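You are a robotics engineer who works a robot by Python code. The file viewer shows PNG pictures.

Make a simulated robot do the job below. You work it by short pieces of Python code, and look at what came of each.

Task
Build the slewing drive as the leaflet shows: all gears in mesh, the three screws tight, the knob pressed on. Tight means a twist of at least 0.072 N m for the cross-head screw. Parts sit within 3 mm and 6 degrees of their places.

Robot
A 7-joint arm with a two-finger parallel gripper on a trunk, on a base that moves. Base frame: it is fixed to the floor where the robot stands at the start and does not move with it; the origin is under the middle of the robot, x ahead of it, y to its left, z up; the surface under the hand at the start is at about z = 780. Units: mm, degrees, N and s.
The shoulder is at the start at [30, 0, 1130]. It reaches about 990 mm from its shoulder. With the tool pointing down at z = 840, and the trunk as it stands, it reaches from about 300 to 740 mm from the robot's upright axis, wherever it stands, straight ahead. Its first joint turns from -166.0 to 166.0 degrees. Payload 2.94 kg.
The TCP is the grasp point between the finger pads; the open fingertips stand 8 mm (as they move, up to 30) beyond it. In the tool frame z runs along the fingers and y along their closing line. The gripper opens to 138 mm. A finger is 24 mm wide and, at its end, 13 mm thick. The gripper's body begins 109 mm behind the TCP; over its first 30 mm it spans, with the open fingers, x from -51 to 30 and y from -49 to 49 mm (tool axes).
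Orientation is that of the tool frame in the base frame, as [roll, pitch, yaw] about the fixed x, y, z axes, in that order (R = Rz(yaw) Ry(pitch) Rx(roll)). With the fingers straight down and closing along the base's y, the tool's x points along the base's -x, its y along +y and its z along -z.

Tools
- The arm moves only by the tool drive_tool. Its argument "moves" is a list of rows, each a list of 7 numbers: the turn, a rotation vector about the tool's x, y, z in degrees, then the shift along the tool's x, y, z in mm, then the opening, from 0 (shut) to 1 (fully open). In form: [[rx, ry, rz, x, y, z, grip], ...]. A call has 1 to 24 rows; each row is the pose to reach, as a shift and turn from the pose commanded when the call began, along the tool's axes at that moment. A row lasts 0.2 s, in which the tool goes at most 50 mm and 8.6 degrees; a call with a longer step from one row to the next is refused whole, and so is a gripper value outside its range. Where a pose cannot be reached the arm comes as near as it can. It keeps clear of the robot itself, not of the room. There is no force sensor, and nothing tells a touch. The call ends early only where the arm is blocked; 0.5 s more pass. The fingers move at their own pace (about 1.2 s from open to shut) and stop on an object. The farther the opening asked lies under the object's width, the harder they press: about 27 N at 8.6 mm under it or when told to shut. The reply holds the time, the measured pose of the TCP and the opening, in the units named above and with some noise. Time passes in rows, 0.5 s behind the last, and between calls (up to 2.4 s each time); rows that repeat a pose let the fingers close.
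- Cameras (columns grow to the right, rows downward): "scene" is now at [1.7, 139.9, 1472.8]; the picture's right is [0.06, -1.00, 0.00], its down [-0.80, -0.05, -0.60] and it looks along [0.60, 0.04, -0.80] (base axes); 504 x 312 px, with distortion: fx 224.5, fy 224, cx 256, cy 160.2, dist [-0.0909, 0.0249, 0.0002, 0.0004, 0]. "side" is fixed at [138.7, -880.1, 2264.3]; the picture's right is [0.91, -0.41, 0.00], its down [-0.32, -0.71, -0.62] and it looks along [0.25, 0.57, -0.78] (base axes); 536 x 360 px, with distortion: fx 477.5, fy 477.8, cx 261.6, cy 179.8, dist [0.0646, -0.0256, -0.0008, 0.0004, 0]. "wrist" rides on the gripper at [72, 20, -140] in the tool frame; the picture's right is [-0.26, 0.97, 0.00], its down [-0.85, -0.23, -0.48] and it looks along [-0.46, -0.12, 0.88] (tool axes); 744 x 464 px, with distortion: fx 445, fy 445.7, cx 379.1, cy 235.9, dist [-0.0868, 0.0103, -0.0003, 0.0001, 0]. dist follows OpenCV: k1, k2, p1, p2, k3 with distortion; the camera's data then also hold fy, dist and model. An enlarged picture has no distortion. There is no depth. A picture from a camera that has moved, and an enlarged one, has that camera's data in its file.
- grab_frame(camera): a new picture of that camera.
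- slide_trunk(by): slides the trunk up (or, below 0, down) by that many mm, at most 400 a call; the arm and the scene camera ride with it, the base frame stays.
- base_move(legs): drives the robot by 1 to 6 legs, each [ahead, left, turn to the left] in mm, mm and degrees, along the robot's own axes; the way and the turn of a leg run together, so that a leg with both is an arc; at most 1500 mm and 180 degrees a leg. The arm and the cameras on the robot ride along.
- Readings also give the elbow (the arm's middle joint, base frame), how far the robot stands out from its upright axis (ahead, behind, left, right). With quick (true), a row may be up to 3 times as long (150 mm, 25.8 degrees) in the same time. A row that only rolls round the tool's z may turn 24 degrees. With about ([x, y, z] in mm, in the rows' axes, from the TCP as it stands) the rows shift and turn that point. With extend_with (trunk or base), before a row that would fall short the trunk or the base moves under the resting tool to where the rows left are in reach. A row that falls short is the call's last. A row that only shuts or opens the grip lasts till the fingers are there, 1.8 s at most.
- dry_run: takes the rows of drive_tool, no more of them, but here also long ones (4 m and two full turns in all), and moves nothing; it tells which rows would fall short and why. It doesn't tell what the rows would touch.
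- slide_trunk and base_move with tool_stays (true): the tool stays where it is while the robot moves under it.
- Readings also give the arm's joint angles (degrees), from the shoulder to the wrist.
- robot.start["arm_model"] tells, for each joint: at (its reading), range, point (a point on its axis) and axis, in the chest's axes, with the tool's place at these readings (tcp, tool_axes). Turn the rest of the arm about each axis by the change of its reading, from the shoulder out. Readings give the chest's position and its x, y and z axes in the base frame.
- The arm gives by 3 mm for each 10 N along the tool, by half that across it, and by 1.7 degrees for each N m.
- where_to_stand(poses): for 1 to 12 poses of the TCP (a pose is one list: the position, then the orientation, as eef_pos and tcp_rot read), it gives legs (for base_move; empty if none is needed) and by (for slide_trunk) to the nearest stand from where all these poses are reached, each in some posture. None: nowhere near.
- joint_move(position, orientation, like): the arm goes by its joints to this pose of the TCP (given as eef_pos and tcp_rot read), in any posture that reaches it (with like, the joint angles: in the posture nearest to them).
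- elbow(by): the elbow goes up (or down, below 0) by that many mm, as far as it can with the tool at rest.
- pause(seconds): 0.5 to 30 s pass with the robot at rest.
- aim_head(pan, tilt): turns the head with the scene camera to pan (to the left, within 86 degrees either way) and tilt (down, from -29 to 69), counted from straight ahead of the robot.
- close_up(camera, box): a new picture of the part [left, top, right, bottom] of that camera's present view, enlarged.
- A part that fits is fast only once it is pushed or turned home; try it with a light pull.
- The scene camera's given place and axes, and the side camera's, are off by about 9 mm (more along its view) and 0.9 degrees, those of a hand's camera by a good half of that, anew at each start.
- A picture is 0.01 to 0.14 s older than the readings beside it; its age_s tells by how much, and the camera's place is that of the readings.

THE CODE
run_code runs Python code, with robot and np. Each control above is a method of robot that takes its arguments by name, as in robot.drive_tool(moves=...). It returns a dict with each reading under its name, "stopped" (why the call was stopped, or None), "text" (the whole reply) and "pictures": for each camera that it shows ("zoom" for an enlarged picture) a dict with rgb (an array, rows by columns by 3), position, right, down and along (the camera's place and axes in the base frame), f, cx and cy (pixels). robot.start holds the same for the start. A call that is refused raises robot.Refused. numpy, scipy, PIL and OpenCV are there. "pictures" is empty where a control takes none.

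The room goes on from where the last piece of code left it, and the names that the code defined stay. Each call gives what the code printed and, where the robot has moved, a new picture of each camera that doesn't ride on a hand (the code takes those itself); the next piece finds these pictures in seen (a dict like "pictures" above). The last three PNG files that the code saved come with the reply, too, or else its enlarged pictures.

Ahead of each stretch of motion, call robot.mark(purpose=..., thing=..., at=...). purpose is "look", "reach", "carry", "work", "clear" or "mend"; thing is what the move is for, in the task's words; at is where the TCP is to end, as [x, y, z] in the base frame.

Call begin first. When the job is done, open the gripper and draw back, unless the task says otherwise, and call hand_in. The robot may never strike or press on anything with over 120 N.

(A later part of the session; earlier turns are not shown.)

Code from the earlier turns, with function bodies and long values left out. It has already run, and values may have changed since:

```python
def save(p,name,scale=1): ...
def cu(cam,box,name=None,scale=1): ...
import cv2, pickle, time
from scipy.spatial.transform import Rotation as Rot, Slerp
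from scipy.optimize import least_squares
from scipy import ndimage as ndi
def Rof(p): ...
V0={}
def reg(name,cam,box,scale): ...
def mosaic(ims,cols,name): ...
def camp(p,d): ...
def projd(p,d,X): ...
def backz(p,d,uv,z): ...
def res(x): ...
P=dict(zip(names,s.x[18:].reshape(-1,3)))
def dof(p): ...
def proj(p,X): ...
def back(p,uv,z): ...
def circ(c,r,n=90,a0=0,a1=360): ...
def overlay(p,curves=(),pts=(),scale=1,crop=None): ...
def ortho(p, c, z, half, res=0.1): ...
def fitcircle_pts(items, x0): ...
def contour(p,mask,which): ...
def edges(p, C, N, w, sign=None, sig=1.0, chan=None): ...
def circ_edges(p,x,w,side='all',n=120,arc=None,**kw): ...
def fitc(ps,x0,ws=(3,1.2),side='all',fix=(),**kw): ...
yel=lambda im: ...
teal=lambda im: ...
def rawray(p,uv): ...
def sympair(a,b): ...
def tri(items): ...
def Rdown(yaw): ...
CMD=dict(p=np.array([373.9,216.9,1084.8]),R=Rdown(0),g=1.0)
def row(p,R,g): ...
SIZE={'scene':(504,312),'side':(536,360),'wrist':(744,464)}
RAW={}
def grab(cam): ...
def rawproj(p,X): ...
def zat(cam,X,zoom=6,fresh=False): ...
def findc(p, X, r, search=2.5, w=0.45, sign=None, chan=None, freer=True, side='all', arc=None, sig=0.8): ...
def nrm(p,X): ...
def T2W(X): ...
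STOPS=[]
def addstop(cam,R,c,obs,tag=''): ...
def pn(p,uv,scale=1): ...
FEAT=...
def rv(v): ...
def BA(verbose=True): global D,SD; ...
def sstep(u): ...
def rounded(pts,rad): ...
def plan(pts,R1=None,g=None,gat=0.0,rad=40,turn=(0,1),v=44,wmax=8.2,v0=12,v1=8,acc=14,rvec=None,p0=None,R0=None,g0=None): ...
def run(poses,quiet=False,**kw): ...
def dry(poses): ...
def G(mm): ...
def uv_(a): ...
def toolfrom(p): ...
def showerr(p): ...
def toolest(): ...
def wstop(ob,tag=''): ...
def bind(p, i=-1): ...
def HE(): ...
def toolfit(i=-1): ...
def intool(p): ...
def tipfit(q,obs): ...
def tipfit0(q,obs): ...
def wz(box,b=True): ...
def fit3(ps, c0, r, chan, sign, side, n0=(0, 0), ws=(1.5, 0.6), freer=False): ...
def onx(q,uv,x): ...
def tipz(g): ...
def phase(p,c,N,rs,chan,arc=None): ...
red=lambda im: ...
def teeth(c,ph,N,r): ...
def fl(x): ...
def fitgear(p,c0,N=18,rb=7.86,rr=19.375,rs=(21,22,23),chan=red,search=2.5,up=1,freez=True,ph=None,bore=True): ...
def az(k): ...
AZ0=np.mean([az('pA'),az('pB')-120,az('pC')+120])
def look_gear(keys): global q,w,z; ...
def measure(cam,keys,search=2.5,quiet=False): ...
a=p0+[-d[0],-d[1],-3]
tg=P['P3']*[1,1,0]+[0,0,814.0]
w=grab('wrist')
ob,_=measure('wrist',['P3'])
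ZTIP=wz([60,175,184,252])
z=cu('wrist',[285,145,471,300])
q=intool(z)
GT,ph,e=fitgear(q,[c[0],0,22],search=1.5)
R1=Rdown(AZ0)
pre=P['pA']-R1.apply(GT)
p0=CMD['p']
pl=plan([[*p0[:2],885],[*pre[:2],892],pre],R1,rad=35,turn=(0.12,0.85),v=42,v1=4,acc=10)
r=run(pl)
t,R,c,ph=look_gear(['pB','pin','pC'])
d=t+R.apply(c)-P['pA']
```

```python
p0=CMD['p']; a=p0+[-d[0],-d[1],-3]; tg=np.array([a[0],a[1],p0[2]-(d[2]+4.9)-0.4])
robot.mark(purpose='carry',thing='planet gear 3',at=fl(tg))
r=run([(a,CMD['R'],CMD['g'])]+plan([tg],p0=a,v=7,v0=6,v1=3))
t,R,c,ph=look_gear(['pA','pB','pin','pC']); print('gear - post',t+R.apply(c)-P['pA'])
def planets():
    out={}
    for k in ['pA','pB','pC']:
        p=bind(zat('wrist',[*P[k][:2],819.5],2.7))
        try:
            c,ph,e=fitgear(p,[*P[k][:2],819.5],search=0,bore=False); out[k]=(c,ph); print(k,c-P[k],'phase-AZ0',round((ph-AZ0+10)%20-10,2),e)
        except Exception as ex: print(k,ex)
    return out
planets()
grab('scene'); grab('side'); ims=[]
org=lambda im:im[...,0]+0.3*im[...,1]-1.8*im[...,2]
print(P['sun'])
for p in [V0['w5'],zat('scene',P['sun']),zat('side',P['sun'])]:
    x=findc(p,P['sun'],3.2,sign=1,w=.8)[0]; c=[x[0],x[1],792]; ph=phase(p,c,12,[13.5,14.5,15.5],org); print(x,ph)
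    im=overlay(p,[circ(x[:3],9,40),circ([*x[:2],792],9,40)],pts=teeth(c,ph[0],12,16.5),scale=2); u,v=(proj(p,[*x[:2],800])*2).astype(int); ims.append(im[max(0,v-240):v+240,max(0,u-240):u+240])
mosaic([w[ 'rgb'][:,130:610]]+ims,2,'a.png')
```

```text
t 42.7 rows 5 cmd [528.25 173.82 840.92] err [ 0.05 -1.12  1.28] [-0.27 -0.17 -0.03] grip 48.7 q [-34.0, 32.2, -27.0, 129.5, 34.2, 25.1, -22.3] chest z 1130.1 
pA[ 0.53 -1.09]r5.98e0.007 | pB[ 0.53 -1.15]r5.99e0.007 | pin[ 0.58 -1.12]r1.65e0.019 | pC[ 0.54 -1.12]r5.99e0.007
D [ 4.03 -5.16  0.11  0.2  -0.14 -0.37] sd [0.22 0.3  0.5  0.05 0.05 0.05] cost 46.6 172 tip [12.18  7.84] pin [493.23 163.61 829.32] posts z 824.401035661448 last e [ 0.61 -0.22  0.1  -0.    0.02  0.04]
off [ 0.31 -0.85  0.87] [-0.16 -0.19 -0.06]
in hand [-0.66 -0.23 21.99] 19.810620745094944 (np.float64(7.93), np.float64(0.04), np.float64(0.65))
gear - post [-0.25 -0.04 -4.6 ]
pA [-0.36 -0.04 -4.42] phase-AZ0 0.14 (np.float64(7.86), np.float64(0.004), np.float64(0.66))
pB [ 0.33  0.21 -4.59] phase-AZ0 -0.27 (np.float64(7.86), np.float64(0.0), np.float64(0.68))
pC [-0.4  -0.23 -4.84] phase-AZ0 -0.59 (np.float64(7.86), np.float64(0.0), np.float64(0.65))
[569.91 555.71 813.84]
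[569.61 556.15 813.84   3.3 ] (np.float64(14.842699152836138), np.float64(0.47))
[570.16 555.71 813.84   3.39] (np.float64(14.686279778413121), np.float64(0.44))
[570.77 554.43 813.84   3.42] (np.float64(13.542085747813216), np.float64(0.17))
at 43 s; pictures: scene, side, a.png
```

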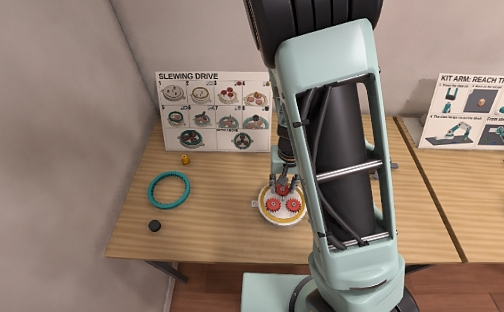

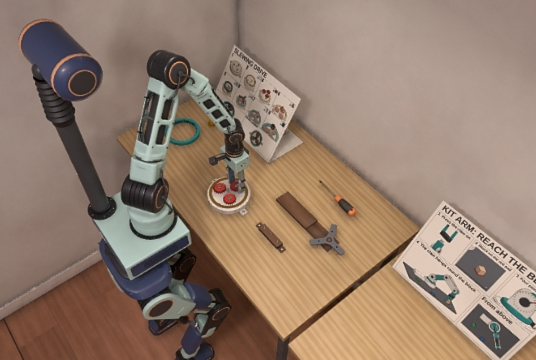

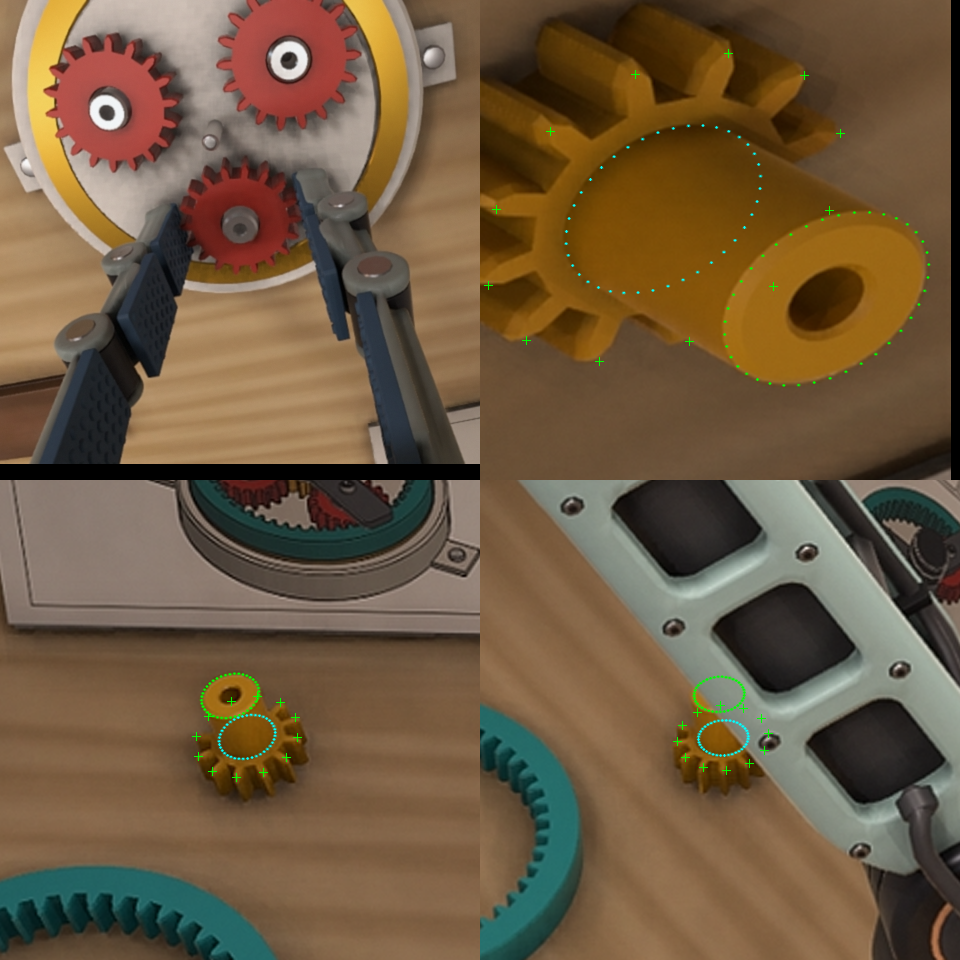

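```python
robot.mark(purpose='clear',thing='planet gear 3',at=fl(CMD['p']))
r=run([(CMD['p'],CMD['R'],G(58))])
p0=CMD['p']; tg=P['sun']*[1,1,0]+[0,0,826.5]; R1=Rdown(29.8); print(tg)
robot.mark(purpose='reach',thing='sun gear',at=fl(tg))
pl=plan([[*p0[:2],900],[*tg[:2],905],tg],R1,G(42),gat=0.3,rad=40,turn=(0.15,0.8),v=44,v1=3,acc=11); print(len(pl))
r=run(pl)
w=grab('wrist'); showerr(w); z=cu('wrist',[310,170,434,260]); z['cam']='wrist'
q=intool(z); x=findc(q,[0,0,12.6],3.3,sign=1,search=4); print(x); x2=findc(q,x[0][:3],8.1,search=0.5); print(x2)
c=x[0][:3]; ph=phase(q,c+[0,0,22],12,[13.5,14.5,15.5],org,arc=[(-100,100)]); print(ph)
mosaic([w,overlay(q,[circ(c,3.3,20),circ(c,9,40),circ(c+[0,0,22],11.875,60)],pts=teeth(c+[0,0,22],ph[0],12,16.5))],2,'a.png')
```

```text
t 43.3 rows 1 cmd [528.25 173.82 840.92] err [-1.15  0.88 -0.32] [-0.27 -0.17 -0.03] grip 58.1 q [-34.0, 32.3, -26.8, 129.6, 34.4, 24.8, -22.4] chest z 1130.0 
[569.91 555.71 826.5 ]
16
t 47.0 rows 16 cmd [569.91 555.71 826.5 ] err [-0.21 -0.21 -0.1 ] [ 0.05 -0.09 -0.1 ] grip 41.8 q [-53.9, 64.9, -25.6, 61.5, 27.2, 58.9, 10.7] chest z 1128.4 
pic-cmd [ 0.03 -0.1   0.47] [ 0.07 -0.11 -0.19]
(array([-0.54,  0.5 , 12.6 ,  3.53]), np.float64(0.06737082970108554), 116)
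(array([-1.05,  0.62, 12.6 ,  8.  ]), np.float64(0.011450860065822965), 105)
(np.float64(17.348781549187848), np.float64(0.46))
at 47 s; pictures: scene, side, a.png
```

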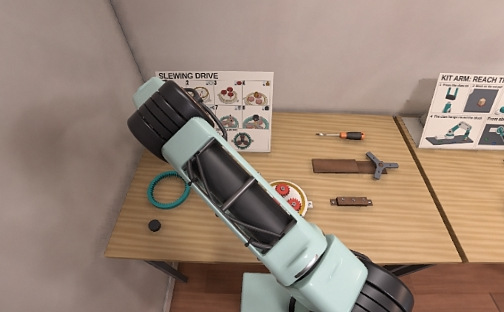

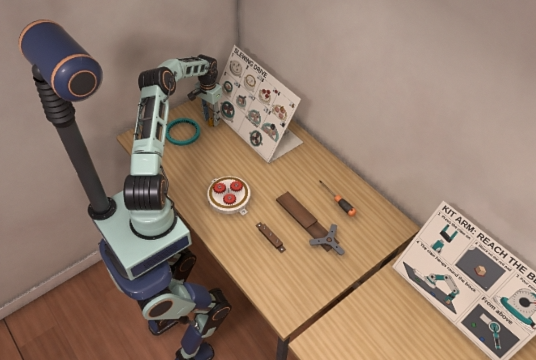

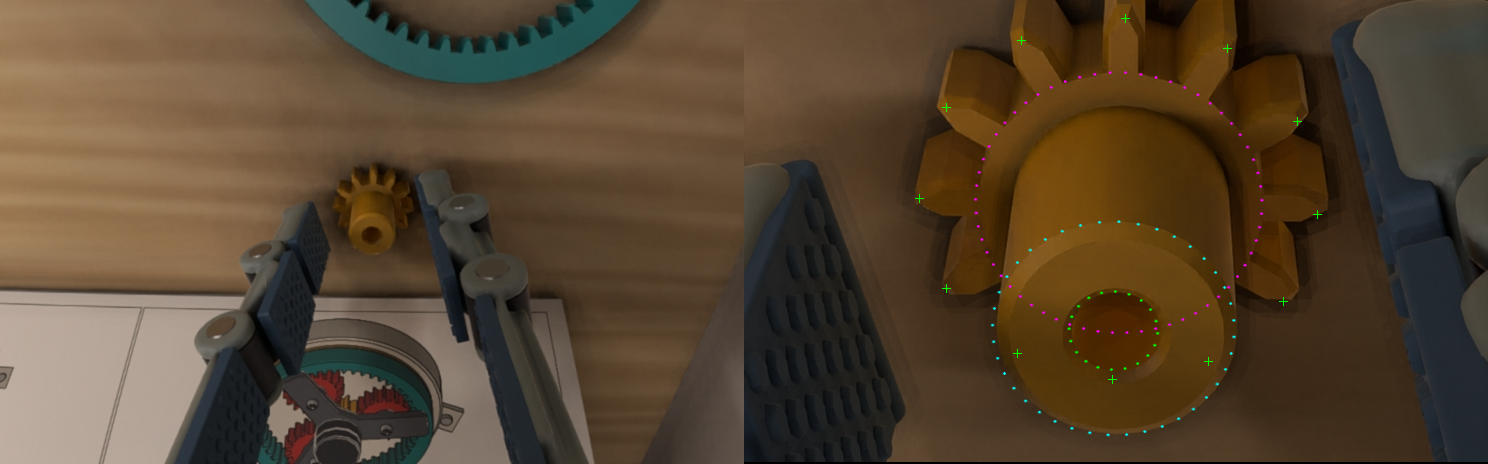

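```python
FEAT['sun']=(8.0,None); ob,_=measure('wrist',['sun']); wstop(ob,'sun'); BA(); iSUN=len(STOPS)-1
ZR=[wz([330,0,516,116]),wz([470,0,656,116])]
robot.mark(purpose='reach',thing='sun gear',at=fl(CMD['p']))
r=run([(CMD['p'],CMD['R'],G(4))])
w=grab('wrist'); z=cu('wrist',[305,155,445,262]); z['cam']='wrist'; q=intool(z)
x2=findc(q,[-1,0,12.6],8.0,search=1); print(x2); GS=x2[0][:3]
def polar(p,c,r0,r1,a0,a1,nr=100,na=1400):
    a=np.radians(np.linspace(a0,a1,na))[None,:]; rr=np.linspace(r1,r0,nr)[:,None]
    uv=proj(p,np.stack([c[0]+rr*np.cos(a),c[1]+rr*np.sin(a),c[2]+0*rr*a],-1)).astype(np.float32); return cv2.remap(p['rgb'],uv[...,0],uv[...,1],cv2.INTER_CUBIC)
pp=polar(q,GS+[0,0,22],9,19,-120,120,160,1440); pp=np.clip(pp.astype(float)*1.8,0,255).astype(np.uint8)
for k in range(8): cv2.line(pp,(90+180*k,0),(90+180*k,159),(0,255,0),1)
top=np.hstack([overlay(q,[circ(GS,8,40),circ(GS+[0,0,22],11.875,60),circ(GS+[0,0,22],9,60)]),ZR[0]['rgb']])
mosaic([top,pp],1,'a.png')
```

```text
sun[0.95 1.05]r8.04e0.013
D [ 4.04 -5.16  0.1   0.2  -0.14 -0.35] sd [0.22 0.3  0.5  0.05 0.05 0.04] cost 47.3 174 tip [12.18  7.84] pin [493.25 163.64 829.33] posts z 824.4121325390778 last e [-0.05 -0.25 -0.    0.02 -0.    0.  ]
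t 47.7 rows 1 cmd [569.91 555.71 826.5 ] err [-0.21 -0.31  0.1 ] [ 0.05 -0.09 -0.1 ] grip 17.7 q [-53.9, 64.9, -25.6, 61.5, 27.2, 58.8, 10.7] chest z 1128.4 
(array([-1.09, -0.18, 12.6 ,  7.99]), np.float64(0.01572265053625088), 106)
at 48 s; pictures: scene, side, a.png
```

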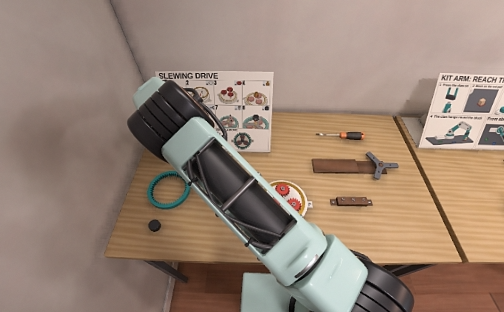

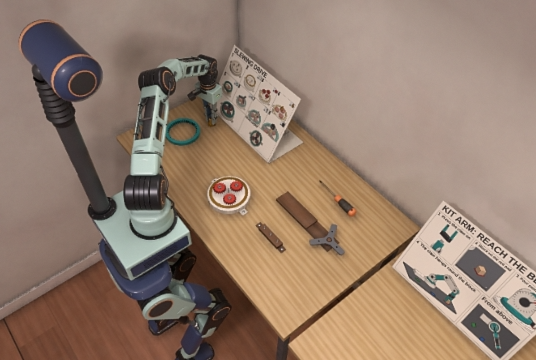

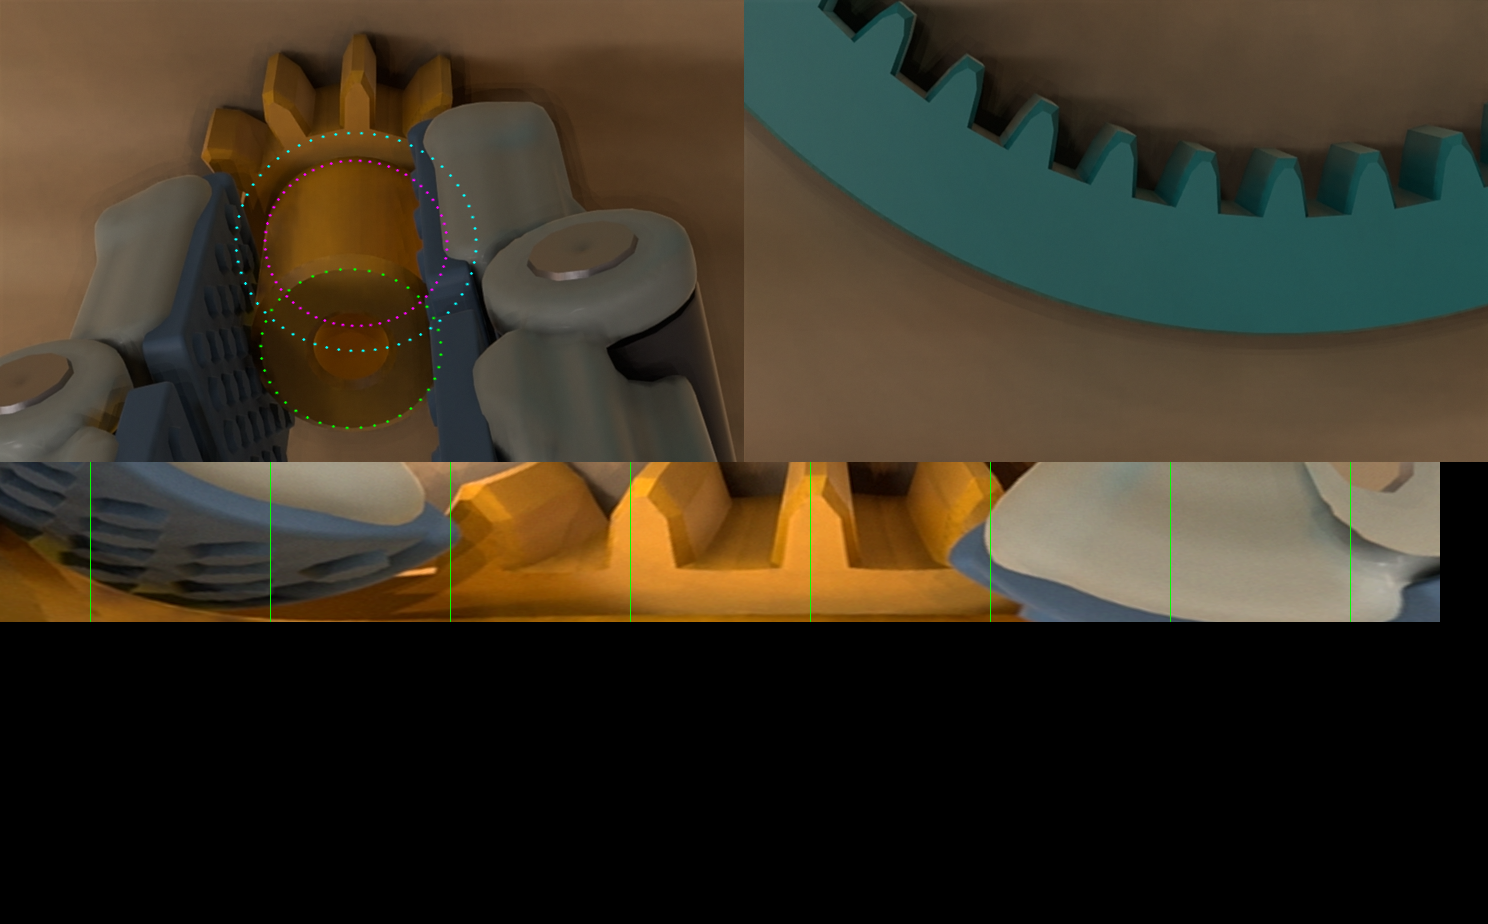

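```python
R1=Rdown(AZ0+15+16.4-30); pre=P['pin']-R1.apply(GS); pre[2]=881.0; pre+=[-0.2,0.6,0]
p0=CMD['p']
robot.mark(purpose='carry',thing='sun gear',at=fl(pre))
pl=plan([[*p0[:2],900],[*pre[:2],910],pre],R1,rad=35,turn=(0.12,0.85),v=42,v1=4,acc=10); print(len(pl))
r=run(pl)
def look_sun(keys):
    global q,z,w
    w=grab('wrist'); ob,_=measure('wrist',keys); wstop(ob,'sun'); BA(); t,R=toolfit()
    print('off',t-CMD['p'],np.degrees((R*CMD['R'].inv()).as_rotvec()))
    z=cu('wrist',[305,155,445,262]); z['cam']='wrist'; q=intool(z); x=findc(q,GS,8.0,search=1); print('in hand',x)
    return t,R,x[0][:3]
t,R,c=look_sun(['pA','pB','pC'])
d=t+R.apply(c+[0,0,34.3])-P['pin']; print('sun bottom - pin top',d)
planets()
mosaic([w,overlay(q,[circ(c,8,40),circ(c+[0,0,22],11.875,60)])],2,'a.png')
```

```text
16
t 51.4 rows 16 cmd [491.95 164.12 881.  ] err [-0.85 -0.12  1.3 ] [-0.1  -0.03 -0.03] grip 17.7 q [-42.2, 22.8, -34.3, 136.2, 28.1, 27.5, -18.3] chest z 1128.7 
pA[-0.77  0.09]r6.01e0.058 | pB[-0.4  -0.21]r5.94e0.009 | pC[-0.4   0.27]r5.96e0.009
D [ 4.05 -5.13  0.09  0.21 -0.14 -0.35] sd [0.22 0.3  0.5  0.05 0.05 0.04] cost 49.0 180 tip [12.18  7.83] pin [493.23 163.64 829.31] posts z 824.3933005976038 last e [ 0.11  0.33 -0.03 -0.02 -0.02  0.04]
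off [-0.23  0.02  0.42] [-0.11 -0.12 -0.02]
in hand (array([-1.09, -0.17, 12.6 ,  7.99]), np.float64(0.014833620346923038), 90)
sun bottom - pin top [-0.31  0.55  5.21]
pA [-0.64 -0.02 -3.95] phase-AZ0 -1.9 (np.float64(7.86), np.float64(0.004), np.float64(0.53))
pB [ 0.55  0.27 -5.03] phase-AZ0 -0.14 (np.float64(7.86), np.float64(0.001), np.float64(0.65))
pC [-0.26 -0.19 -4.96] phase-AZ0 -0.85 (np.float64(7.86), np.float64(0.003), np.float64(0.65))
at 51 s; pictures: scene, side, a.png
```

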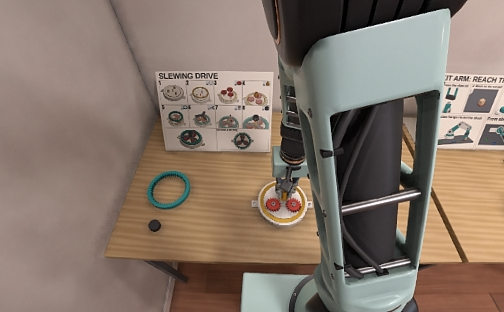

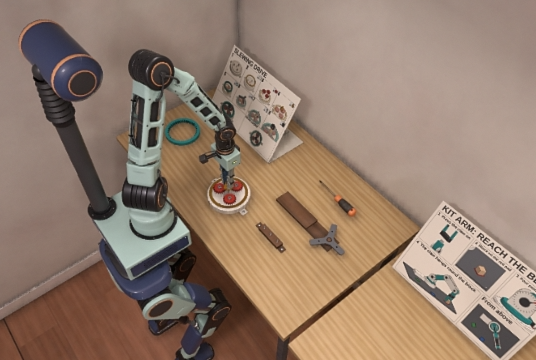

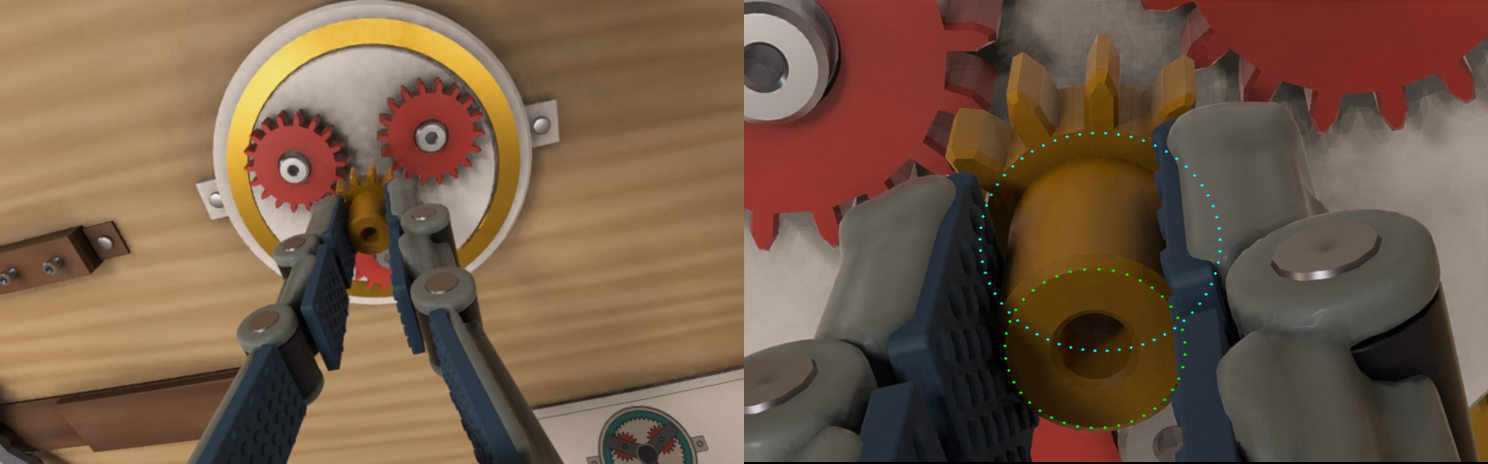

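```python
p0=CMD['p']; a=p0+[0.3,-0.45,-3]; tg=np.array([a[0],a[1],p0[2]-27.3])
robot.mark(purpose='carry',thing='sun gear',at=fl(tg))
r=run([(a,CMD['R'],CMD['g'])]+plan([tg],p0=a,v=5,v0=5,v1=3))
t,R,c=look_sun(['pA','pB','pC'])
d=t+R.apply(c+[0,0,34.3])-P['pin']; print('sun bottom - pin top',d)
planets()
mosaic([w,overlay(q,[circ(c,8,40),circ(c+[0,0,22],11.875,60)])],2,'a.png')
```

```text
t 53.1 rows 7 cmd [492.25 163.67 853.7 ] err [ 0.55 -0.57  2.1 ] [-0.1  -0.03 -0.03] grip 17.7 q [-37.0, 26.8, -28.9, 136.2, 33.1, 23.5, -22.9] chest z 1128.9 
pA[ 1.21 -0.28]r6.08e0.047 | pB[ 0.91 -0.41]r6.01e0.008 | pC[ 1.18 -0.68]r6.03e0.008
D [ 4.06 -5.13  0.1   0.21 -0.15 -0.35] sd [0.21 0.3  0.5  0.05 0.05 0.04] cost 53.3 186 tip [12.18  7.83] pin [493.26 163.62 829.34] posts z 824.4244047791726 last e [ 0.24 -0.64  0.19  0.   -0.    0.12]
off [ 0.27 -0.54  1.85] [-0.04 -0.04 -0.08]
in hand (array([-1.07, -0.15, 12.6 ,  8.  ]), np.float64(0.014600056620685642), 108)
sun bottom - pin top [  0.36  -0.37 -20.69]
pA [ 0.63 -0.1  -5.67] phase-AZ0 -2.05 (np.float64(7.86), np.float64(0.013), np.float64(0.57))
pB [ 0.5   0.26 -4.95] phase-AZ0 0.11 (np.float64(7.86), np.float64(0.002), np.float64(0.62))
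pC [-0.23 -0.24 -4.86] phase-AZ0 -0.94 (np.float64(7.86), np.float64(0.001), np.float64(0.63))
at 53 s; pictures: scene, side, a.png
```

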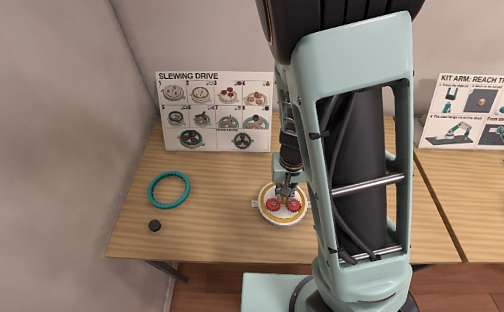

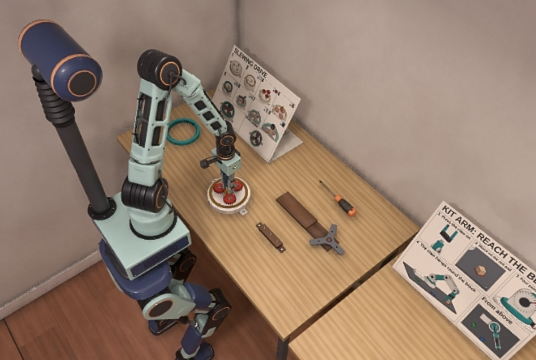

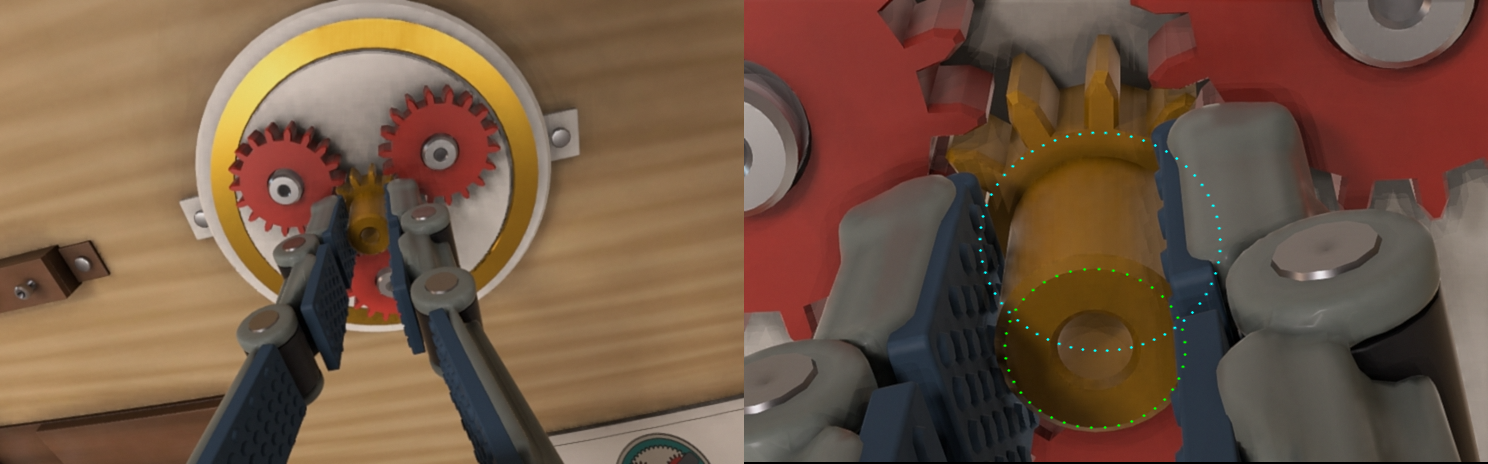

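```python
robot.mark(purpose='clear',thing='sun gear',at=fl(CMD['p']))
r=run([(CMD['p'],CMD['R'],G(30))])
w=grab('wrist'); ob,_=measure('wrist',['pA','pB','pC']); wstop(ob,'sunrel'); BA(False); planets()
z=wz([305,155,445,262]); x=findc(z,[*P['pin'][:2],842.8],8.0,search=1.5); print('sun top',x)
grab('scene'); sr=zat('scene',[438.5,558,796],5)
for p in ZR: bind(p,iSUN)
ro=fitc([sr,V0['s3'],V0['d2']]+ZR,[438.5,558,795.5,74],side='far',chan=teal,sign=-1,ws=(2.5,1.2,.8)); print('ring',ro)
RC=ro[0][:3]
tl=lambda im:im[...,1]+im[...,2]-im[...,0]
for p in [sr]+ZR: print(phase(p,RC,48,[59.5,60.5,61.5],tl))
pp=polar(ZR[1],RC,54,77,15,60,230,900); 
mosaic([overlay(sr,[circ(RC,74),circ(RC,63.125)],scale=1.4),z,pp],2,'a.png')
```

```text
t 53.9 rows 1 cmd [492.25 163.67 853.7 ] err [ 0.45  0.03 -0.5 ] [-0.1  -0.03 -0.03] grip 29.6 q [-36.7, 27.0, -28.5, 136.3, 33.5, 23.1, -23.3] chest z 1128.7 
pA[-1.   -0.47]r5.97e0.009 | pB[-0.75 -0.53]r5.96e0.009 | pC[-0.83 -0.26]r5.97e0.007
pA [-0.18 -0.05 -4.6 ] phase-AZ0 -1.25 (np.float64(7.86), np.float64(0.0), np.float64(0.61))
pB [ 0.49  0.27 -5.  ] phase-AZ0 0.03 (np.float64(7.86), np.float64(0.0), np.float64(0.61))
pC [-0.2  -0.22 -4.86] phase-AZ0 -0.95 (np.float64(7.86), np.float64(0.002), np.float64(0.63))
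sun top (array([493.68, 163.34, 842.8 ,   8.01]), np.float64(0.015196942282583947), 98)
ring (array([438.82, 557.7 , 794.78,  73.54]), np.float64(0.07983174080112576), 193)
(np.float64(6.707604896974725), np.float64(0.69))
(np.float64(6.697509761714029), np.float64(0.69))
(np.float64(6.481752286580277), np.float64(0.67))
at 54 s; pictures: scene, side, a.png
```

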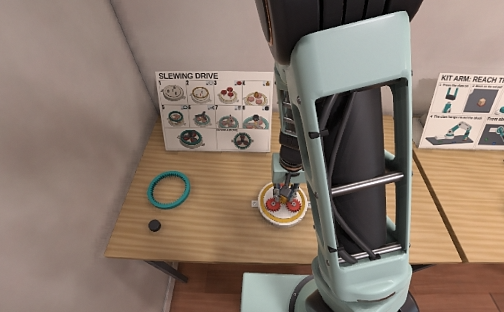

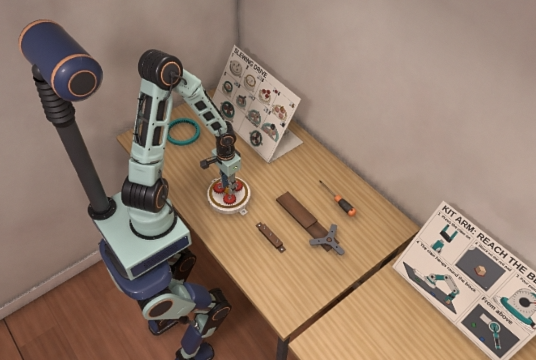

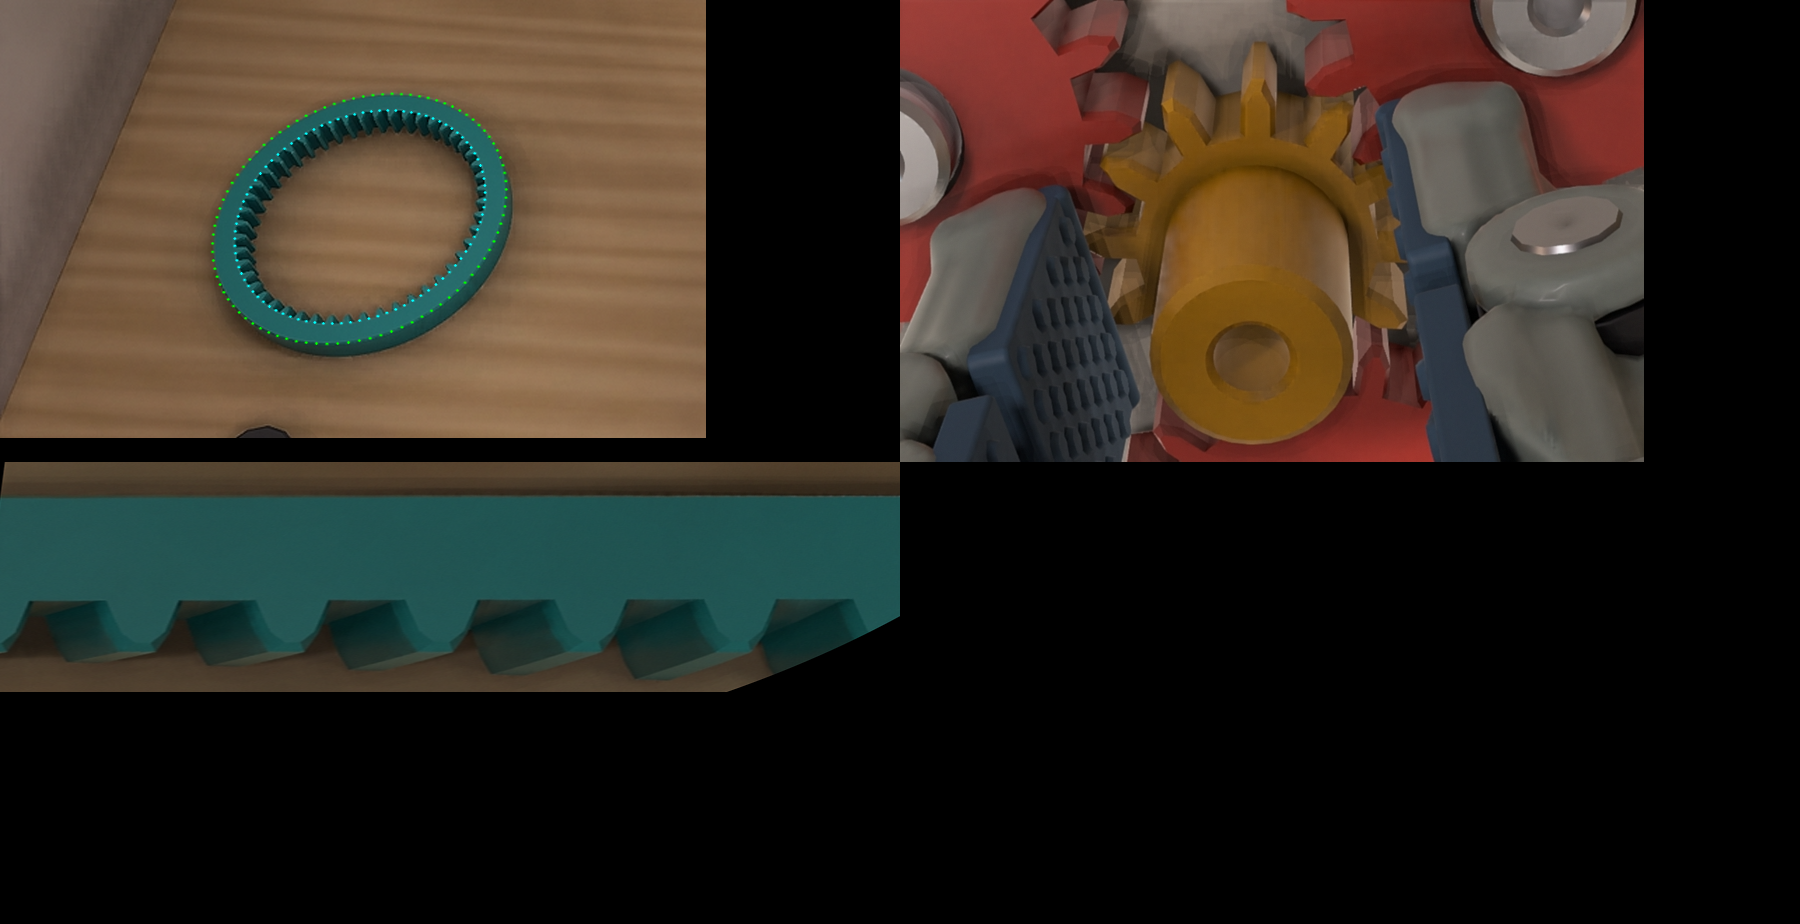

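```python
p0=CMD['p']; tg=RC+65.5*uv_(-45.8); tg[2]=813.5; R1=Rdown(44.2); print(tg)
robot.mark(purpose='reach',thing='ring gear',at=fl(tg))
pl=plan([[*p0[:2],900],[*tg[:2],890],tg],R1,G(36),gat=0.3,rad=35,turn=(0.15,0.8),v=44,v1=3,acc=11); print(len(pl))
r=run(pl)
w=grab('wrist'); showerr(w)
def ringpics():
    out=[]
    for b in [[380,40,566,156],[520,20,706,136],[558,120,744,236],[558,220,744,336],[330,120,516,236]]:
        z=cu('wrist',b); z['cam']='wrist'; out.append(z)
    return out
zs=ringpics(); qs=[intool(z) for z in zs]
mosaic([overlay(dict(w,rgb=w['rgb']))]+[overlay(q,[circ([0,65.5,18.7],73.6,200),circ([0,65.5,18.7],63.1,200)]) for q in qs[1:4]],2,'a.png')
```

```text
[484.48 510.75 813.5 ]
15
t 57.4 rows 15 cmd [484.48 510.75 813.5 ] err [-0.78  0.15  0.7 ] [0.  0.  0.1] grip 35.4 q [-60.5, 54.0, -21.9, 87.2, 25.8, 43.9, -3.6] chest z 1129.7 
pic-cmd [ 0.05 -0.86 -0.46] [ 0.11 -0.06  0.2 ]
at 57 s; pictures: scene, side, a.png
```

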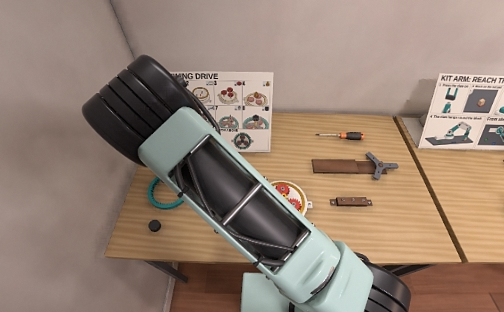

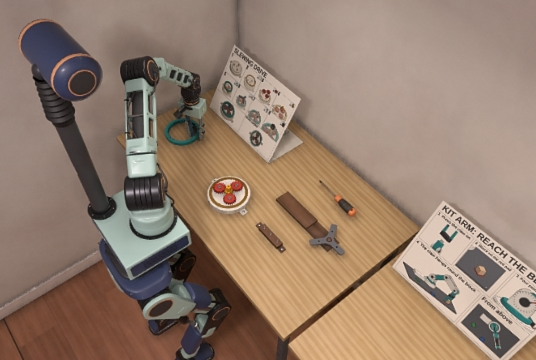

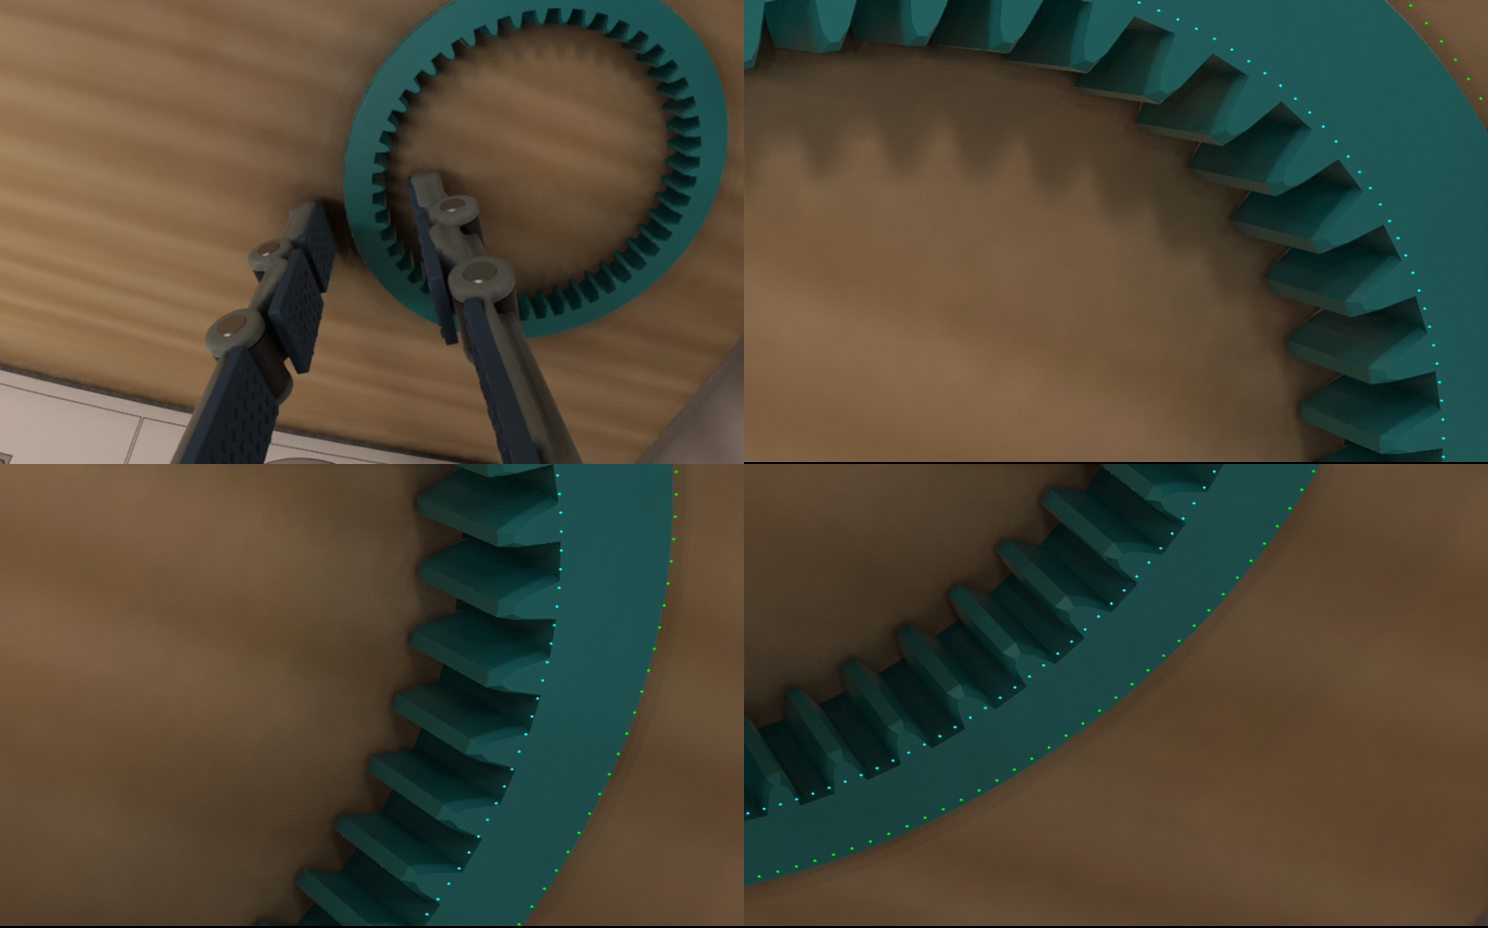

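```python
def ringpics():
    out=[]
    for b in [[335,90,521,206],[380,0,566,116],[540,0,726,116],[558,100,744,216],[510,210,720,345]]:
        z=cu('wrist',b); z['cam']='wrist'; out.append(z)
    return out
def fitring(ps,c0,ph0=None,tilt=True,ws=(2.0,1.0,0.6),rr=63.125):
    x=np.array([*c0,0,0],float)
    for w_ in ws:
        F=Rot.from_rotvec(np.radians([x[3],x[4],0]))
        Z=0
        for p in ps:
            a=np.linspace(0,2*np.pi,2880,endpoint=False); im=tl(p['rgb'].astype(np.float32))
            for r_ in (60.5,61.3,62.1):
                uv=proj(p,x[:3]+F.apply(np.c_[r_*np.cos(a),r_*np.sin(a),0*a])); v=ndi.map_coordinates(im,[uv[:,1],uv[:,0]],order=1,mode='nearest'); v-=ndi.uniform_filter1d(v,60,mode='wrap')
                m=(uv[:,0]>25)&(uv[:,1]>25)&(uv[:,0]<im.shape[1]-25)&(uv[:,1]<im.shape[0]-25); Z+=(m*v*np.exp(48j*a)).sum()
        ph=(np.degrees(np.angle(Z))/48)%7.5
        U=F.apply([uv_(ph+7.5*(k+.5)+d) for k in range(48) for d in (-1,-.5,0,.5,1)]); E=[]
        for p in ps:
            uv,b,ok=edges(p,x[:3]+rr*U,U,w_,sign=1,chan=tl); 
            if ok.any(): ok&=b>0.4*np.median(b[ok]); E.append((p,uv[ok]))
        def f(y):
            n=Rot.from_rotvec(np.radians([y[3],y[4],0])).apply([0,0,1]); o=[]
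            for p,uv in E:
                c=camp(p,dof(p))[0]; d=back(p,uv,y[2])-c; B=c+d*(((y[:3]-c)@n)/(d@n))[:,None]; o+=list(np.linalg.norm(B-y[:3],axis=1)-rr)
            return np.r_[o,y[3:]*(0.01 if tilt else 100)]
        s=least_squares(f,x,loss='cauchy',f_scale=w_/8); x=s.x
    return x,round(ph,2),round(np.median(np.abs(s.fun)),3),len(s.fun)
qs=[intool(z) for z in ringpics()]
x,ph,e,n=fitring(qs,[-1.3,65.3,18.7]); print(x,ph,e,n)
tg=CMD['p']+CMD['R'].apply([x[0],x[1]-65.5,0])
robot.mark(purpose='reach',thing='ring gear',at=fl(tg))
r=run([(tg,CMD['R'],CMD['g']),(tg,CMD['R'],G(2))])
w=grab('wrist'); qs=[intool(z) for z in ringpics()]
RT,RPH,e,n=fitring(qs,[0,65.5,x[2]]); print(RT,RPH,e,n)
mosaic([w,overlay(qs[3],[circ(RT[:3],73.6,200),circ(RT[:3],63.1,200)],pts=teeth(RT[:3],RPH,48,59))],2,'a.png')
```

```text
[-1.4  65.66 18.96  0.02  0.07] 7.33 0.009 206
t 58.2 rows 2 cmd [485.38 511.84 813.5 ] err [ 0.32  0.56 -1.  ] [0.  0.  0.1] grip 16.5 q [-60.4, 54.2, -21.9, 86.7, 25.8, 44.1, -3.6] chest z 1129.7 
[ 0.55 65.66 18.6   0.05  0.06] 7.34 0.01 205
at 58 s; pictures: scene, side, a.png
```

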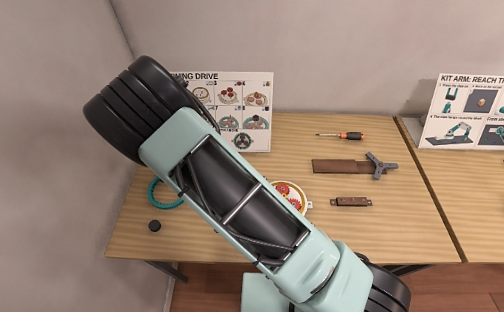

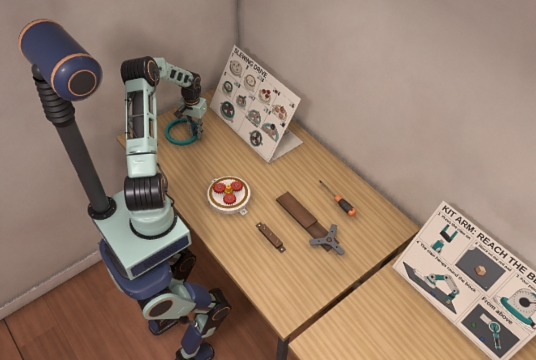

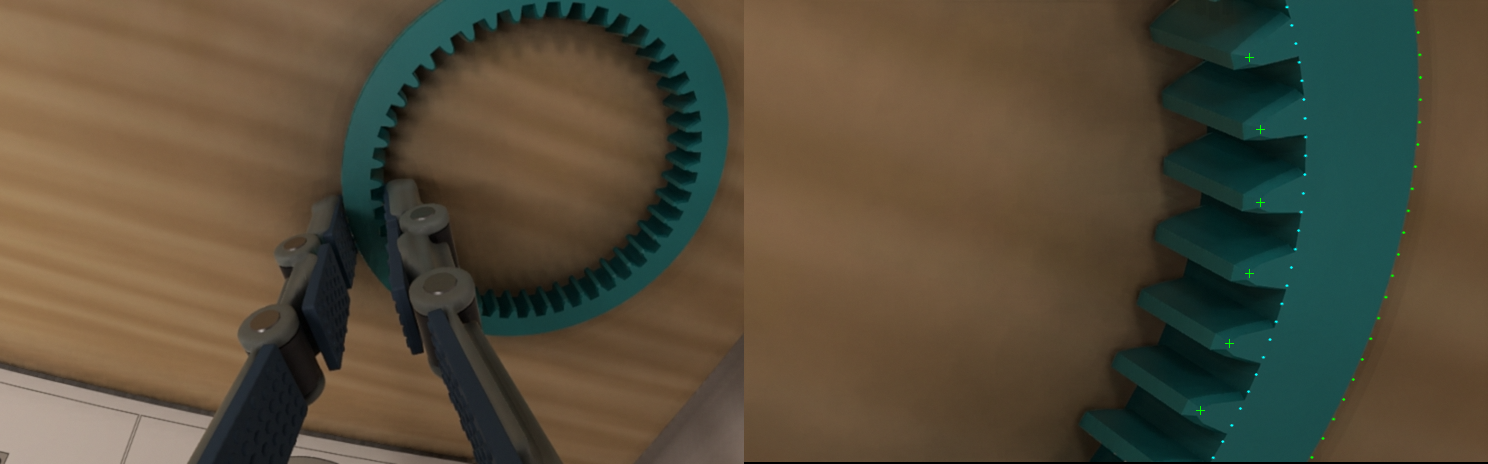

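```python
R1=Rdown(47.55); pre=P['pin']-R1.apply(RT[:3]); pre[2]=860.0; pre+=[0.0,0.5,0]
p0=CMD['p']
robot.mark(purpose='carry',thing='ring gear',at=fl(pre))
pl=plan([[*p0[:2],908],[*pre[:2],908],pre],R1,rad=30,turn=(0.12,0.85),v=40,v1=4,acc=9); print(len(pl))
r=run(pl)
def look_ring():
    global w,qs,RT,RPH
    w=grab('wrist'); ob,_=measure('wrist',['pA','pB','pC']); wstop(ob,'ring'); BA(); t,R=toolfit()
    print('off',t-CMD['p'],np.degrees((R*CMD['R'].inv()).as_rotvec()))
    qs=[intool(z) for z in ringpics()]; RT,RPH,e,n=fitring(qs,RT[:3]); print('in hand',RT,RPH,e,n)
    c=t+R.apply(RT[:3]); nn=(R*Rot.from_rotvec(np.radians([RT[3],RT[4],0]))).apply([0,0,-1]); d=R.apply(uv_(RPH))
    wp=np.degrees(np.arctan2(d[1],d[0])); print('ring top centre - pin',c-P['pin'],'z',c[2],'normal',np.degrees(nn[:2]),'phase err',(wp-AZ0)%7.5-3.75)
    return c
c=look_ring(); planets(); grab('side')
mosaic([w,overlay(zat('side',P['pin']),scale=1.3)],2,'a.png')
```

```text
18
t 62.3 rows 18 cmd [542.07 120.22 860.  ] err [0.83 0.98 1.  ] [-0.21  0.06 -0.35] grip 16.5 q [-23.4, 28.1, -24.7, 130.1, 25.9, 26.5, -56.8] chest z 1129.8 
pA[-0.3  -0.92]r5.96e0.007 | pB[-0.08 -1.09]r5.97e0.009 | pC[-0.03 -0.8 ]r5.97e0.007
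D [ 4.08 -5.15  0.08  0.21 -0.15 -0.35] sd [0.21 0.29 0.49 0.04 0.04 0.04] cost 54.5 198 tip [12.18  7.83] pin [493.27 163.65 829.32] posts z 824.4031860441555 last e [ 0.05 -0.32 -0.25  0.01  0.    0.01]
off [0.03 0.07 0.4 ] [-0.21  0.07 -0.27]
in hand [ 0.57 65.66 18.61  0.06  0.06] 7.39 0.009 206
ring top centre - pin [ 0.18  0.7  12.37] z 841.6895073343289 normal [0.06 0.3 ] phase err -0.5840700504869005
pA [-0.3   0.34 -4.82] phase-AZ0 0.41 (np.float64(7.86), np.float64(0.0), np.float64(0.59))
pB [ 0.19  0.61 -4.82] phase-AZ0 -0.53 (np.float64(7.86), np.float64(0.002), np.float64(0.65))
pC [-0.44  0.19 -4.84] phase-AZ0 -0.45 (np.float64(7.86), np.float64(0.001), np.float64(0.49))
at 62 s; pictures: scene, side, a.png
```

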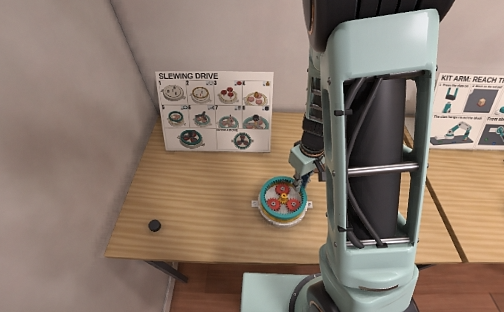

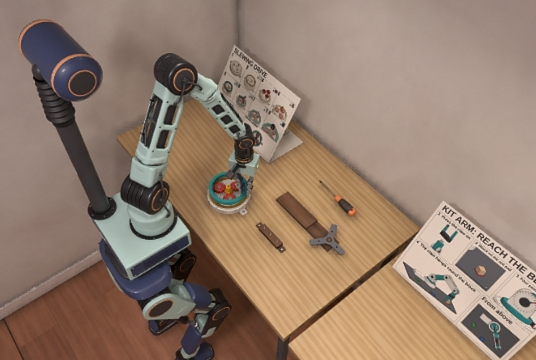

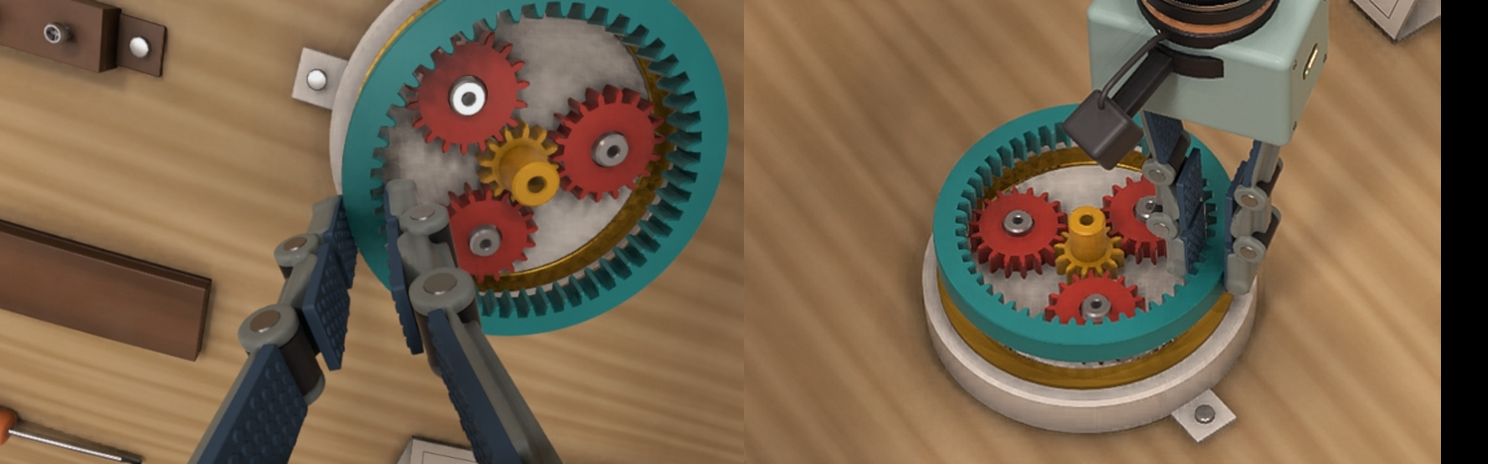

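```python
p0=CMD['p']; R1=Rdown(48.0); a=p0+CMD['R'].apply(RT[:3])-R1.apply(RT[:3])+[-0.25,-0.4,-3]; tg=np.array([a[0],a[1],p0[2]-19.5])
robot.mark(purpose='carry',thing='ring gear',at=fl(tg))
r=run([(a,R1,CMD['g'])]+plan([tg],p0=a,R0=R1,v=4,v0=4,v1=3))
c=look_ring(); planets(); grab('side')
mosaic([w,overlay(zat('side',P['pin']),scale=1.3)],2,'a.png')
```

```text
t 63.7 rows 6 cmd [542.16 120.2  840.5 ] err [-1.16  0.2   2.6 ] [ 0.21  0.08 -0.1 ] grip 16.5 q [-20.4, 30.6, -21.5, 130.1, 28.2, 23.6, -59.6] chest z 1129.9 
pA[-1.07 -0.2 ]r5.95e0.008 | pB[-0.79 -0.2 ]r5.96e0.008 | pC[-0.89  0.04]r5.97e0.007
D [ 4.07 -5.17  0.07  0.2  -0.16 -0.35] sd [0.2  0.29 0.49 0.04 0.04 0.04] cost 56.8 204 tip [12.19  7.84] pin [493.21 163.63 829.35] posts z 824.4322456283712 last e [-0.46  0.35  0.48 -0.03 -0.04 -0.02]
off [-0.29  0.09  1.5 ] [ 0.13  0.01 -0.14]
in hand [ 0.58 65.65 18.62  0.08  0.1 ] 7.42 0.008 206
ring top centre - pin [-0.4   0.32 -5.86] z 823.486729526001 normal [ 0.02 -0.01] phase err -0.038185562052746036
pA [-0.34  0.27 -4.56] phase-AZ0 0.21 (np.float64(7.86), np.float64(0.002), np.float64(0.62))
pB [ 0.2   0.59 -4.65] phase-AZ0 -0.34 (np.float64(7.86), np.float64(0.001), np.float64(0.67))
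pC [-0.45  0.19 -4.79] phase-AZ0 -0.49 (np.float64(7.86), np.float64(0.001), np.float64(0.67))
at 64 s; pictures: scene, side, a.png
```

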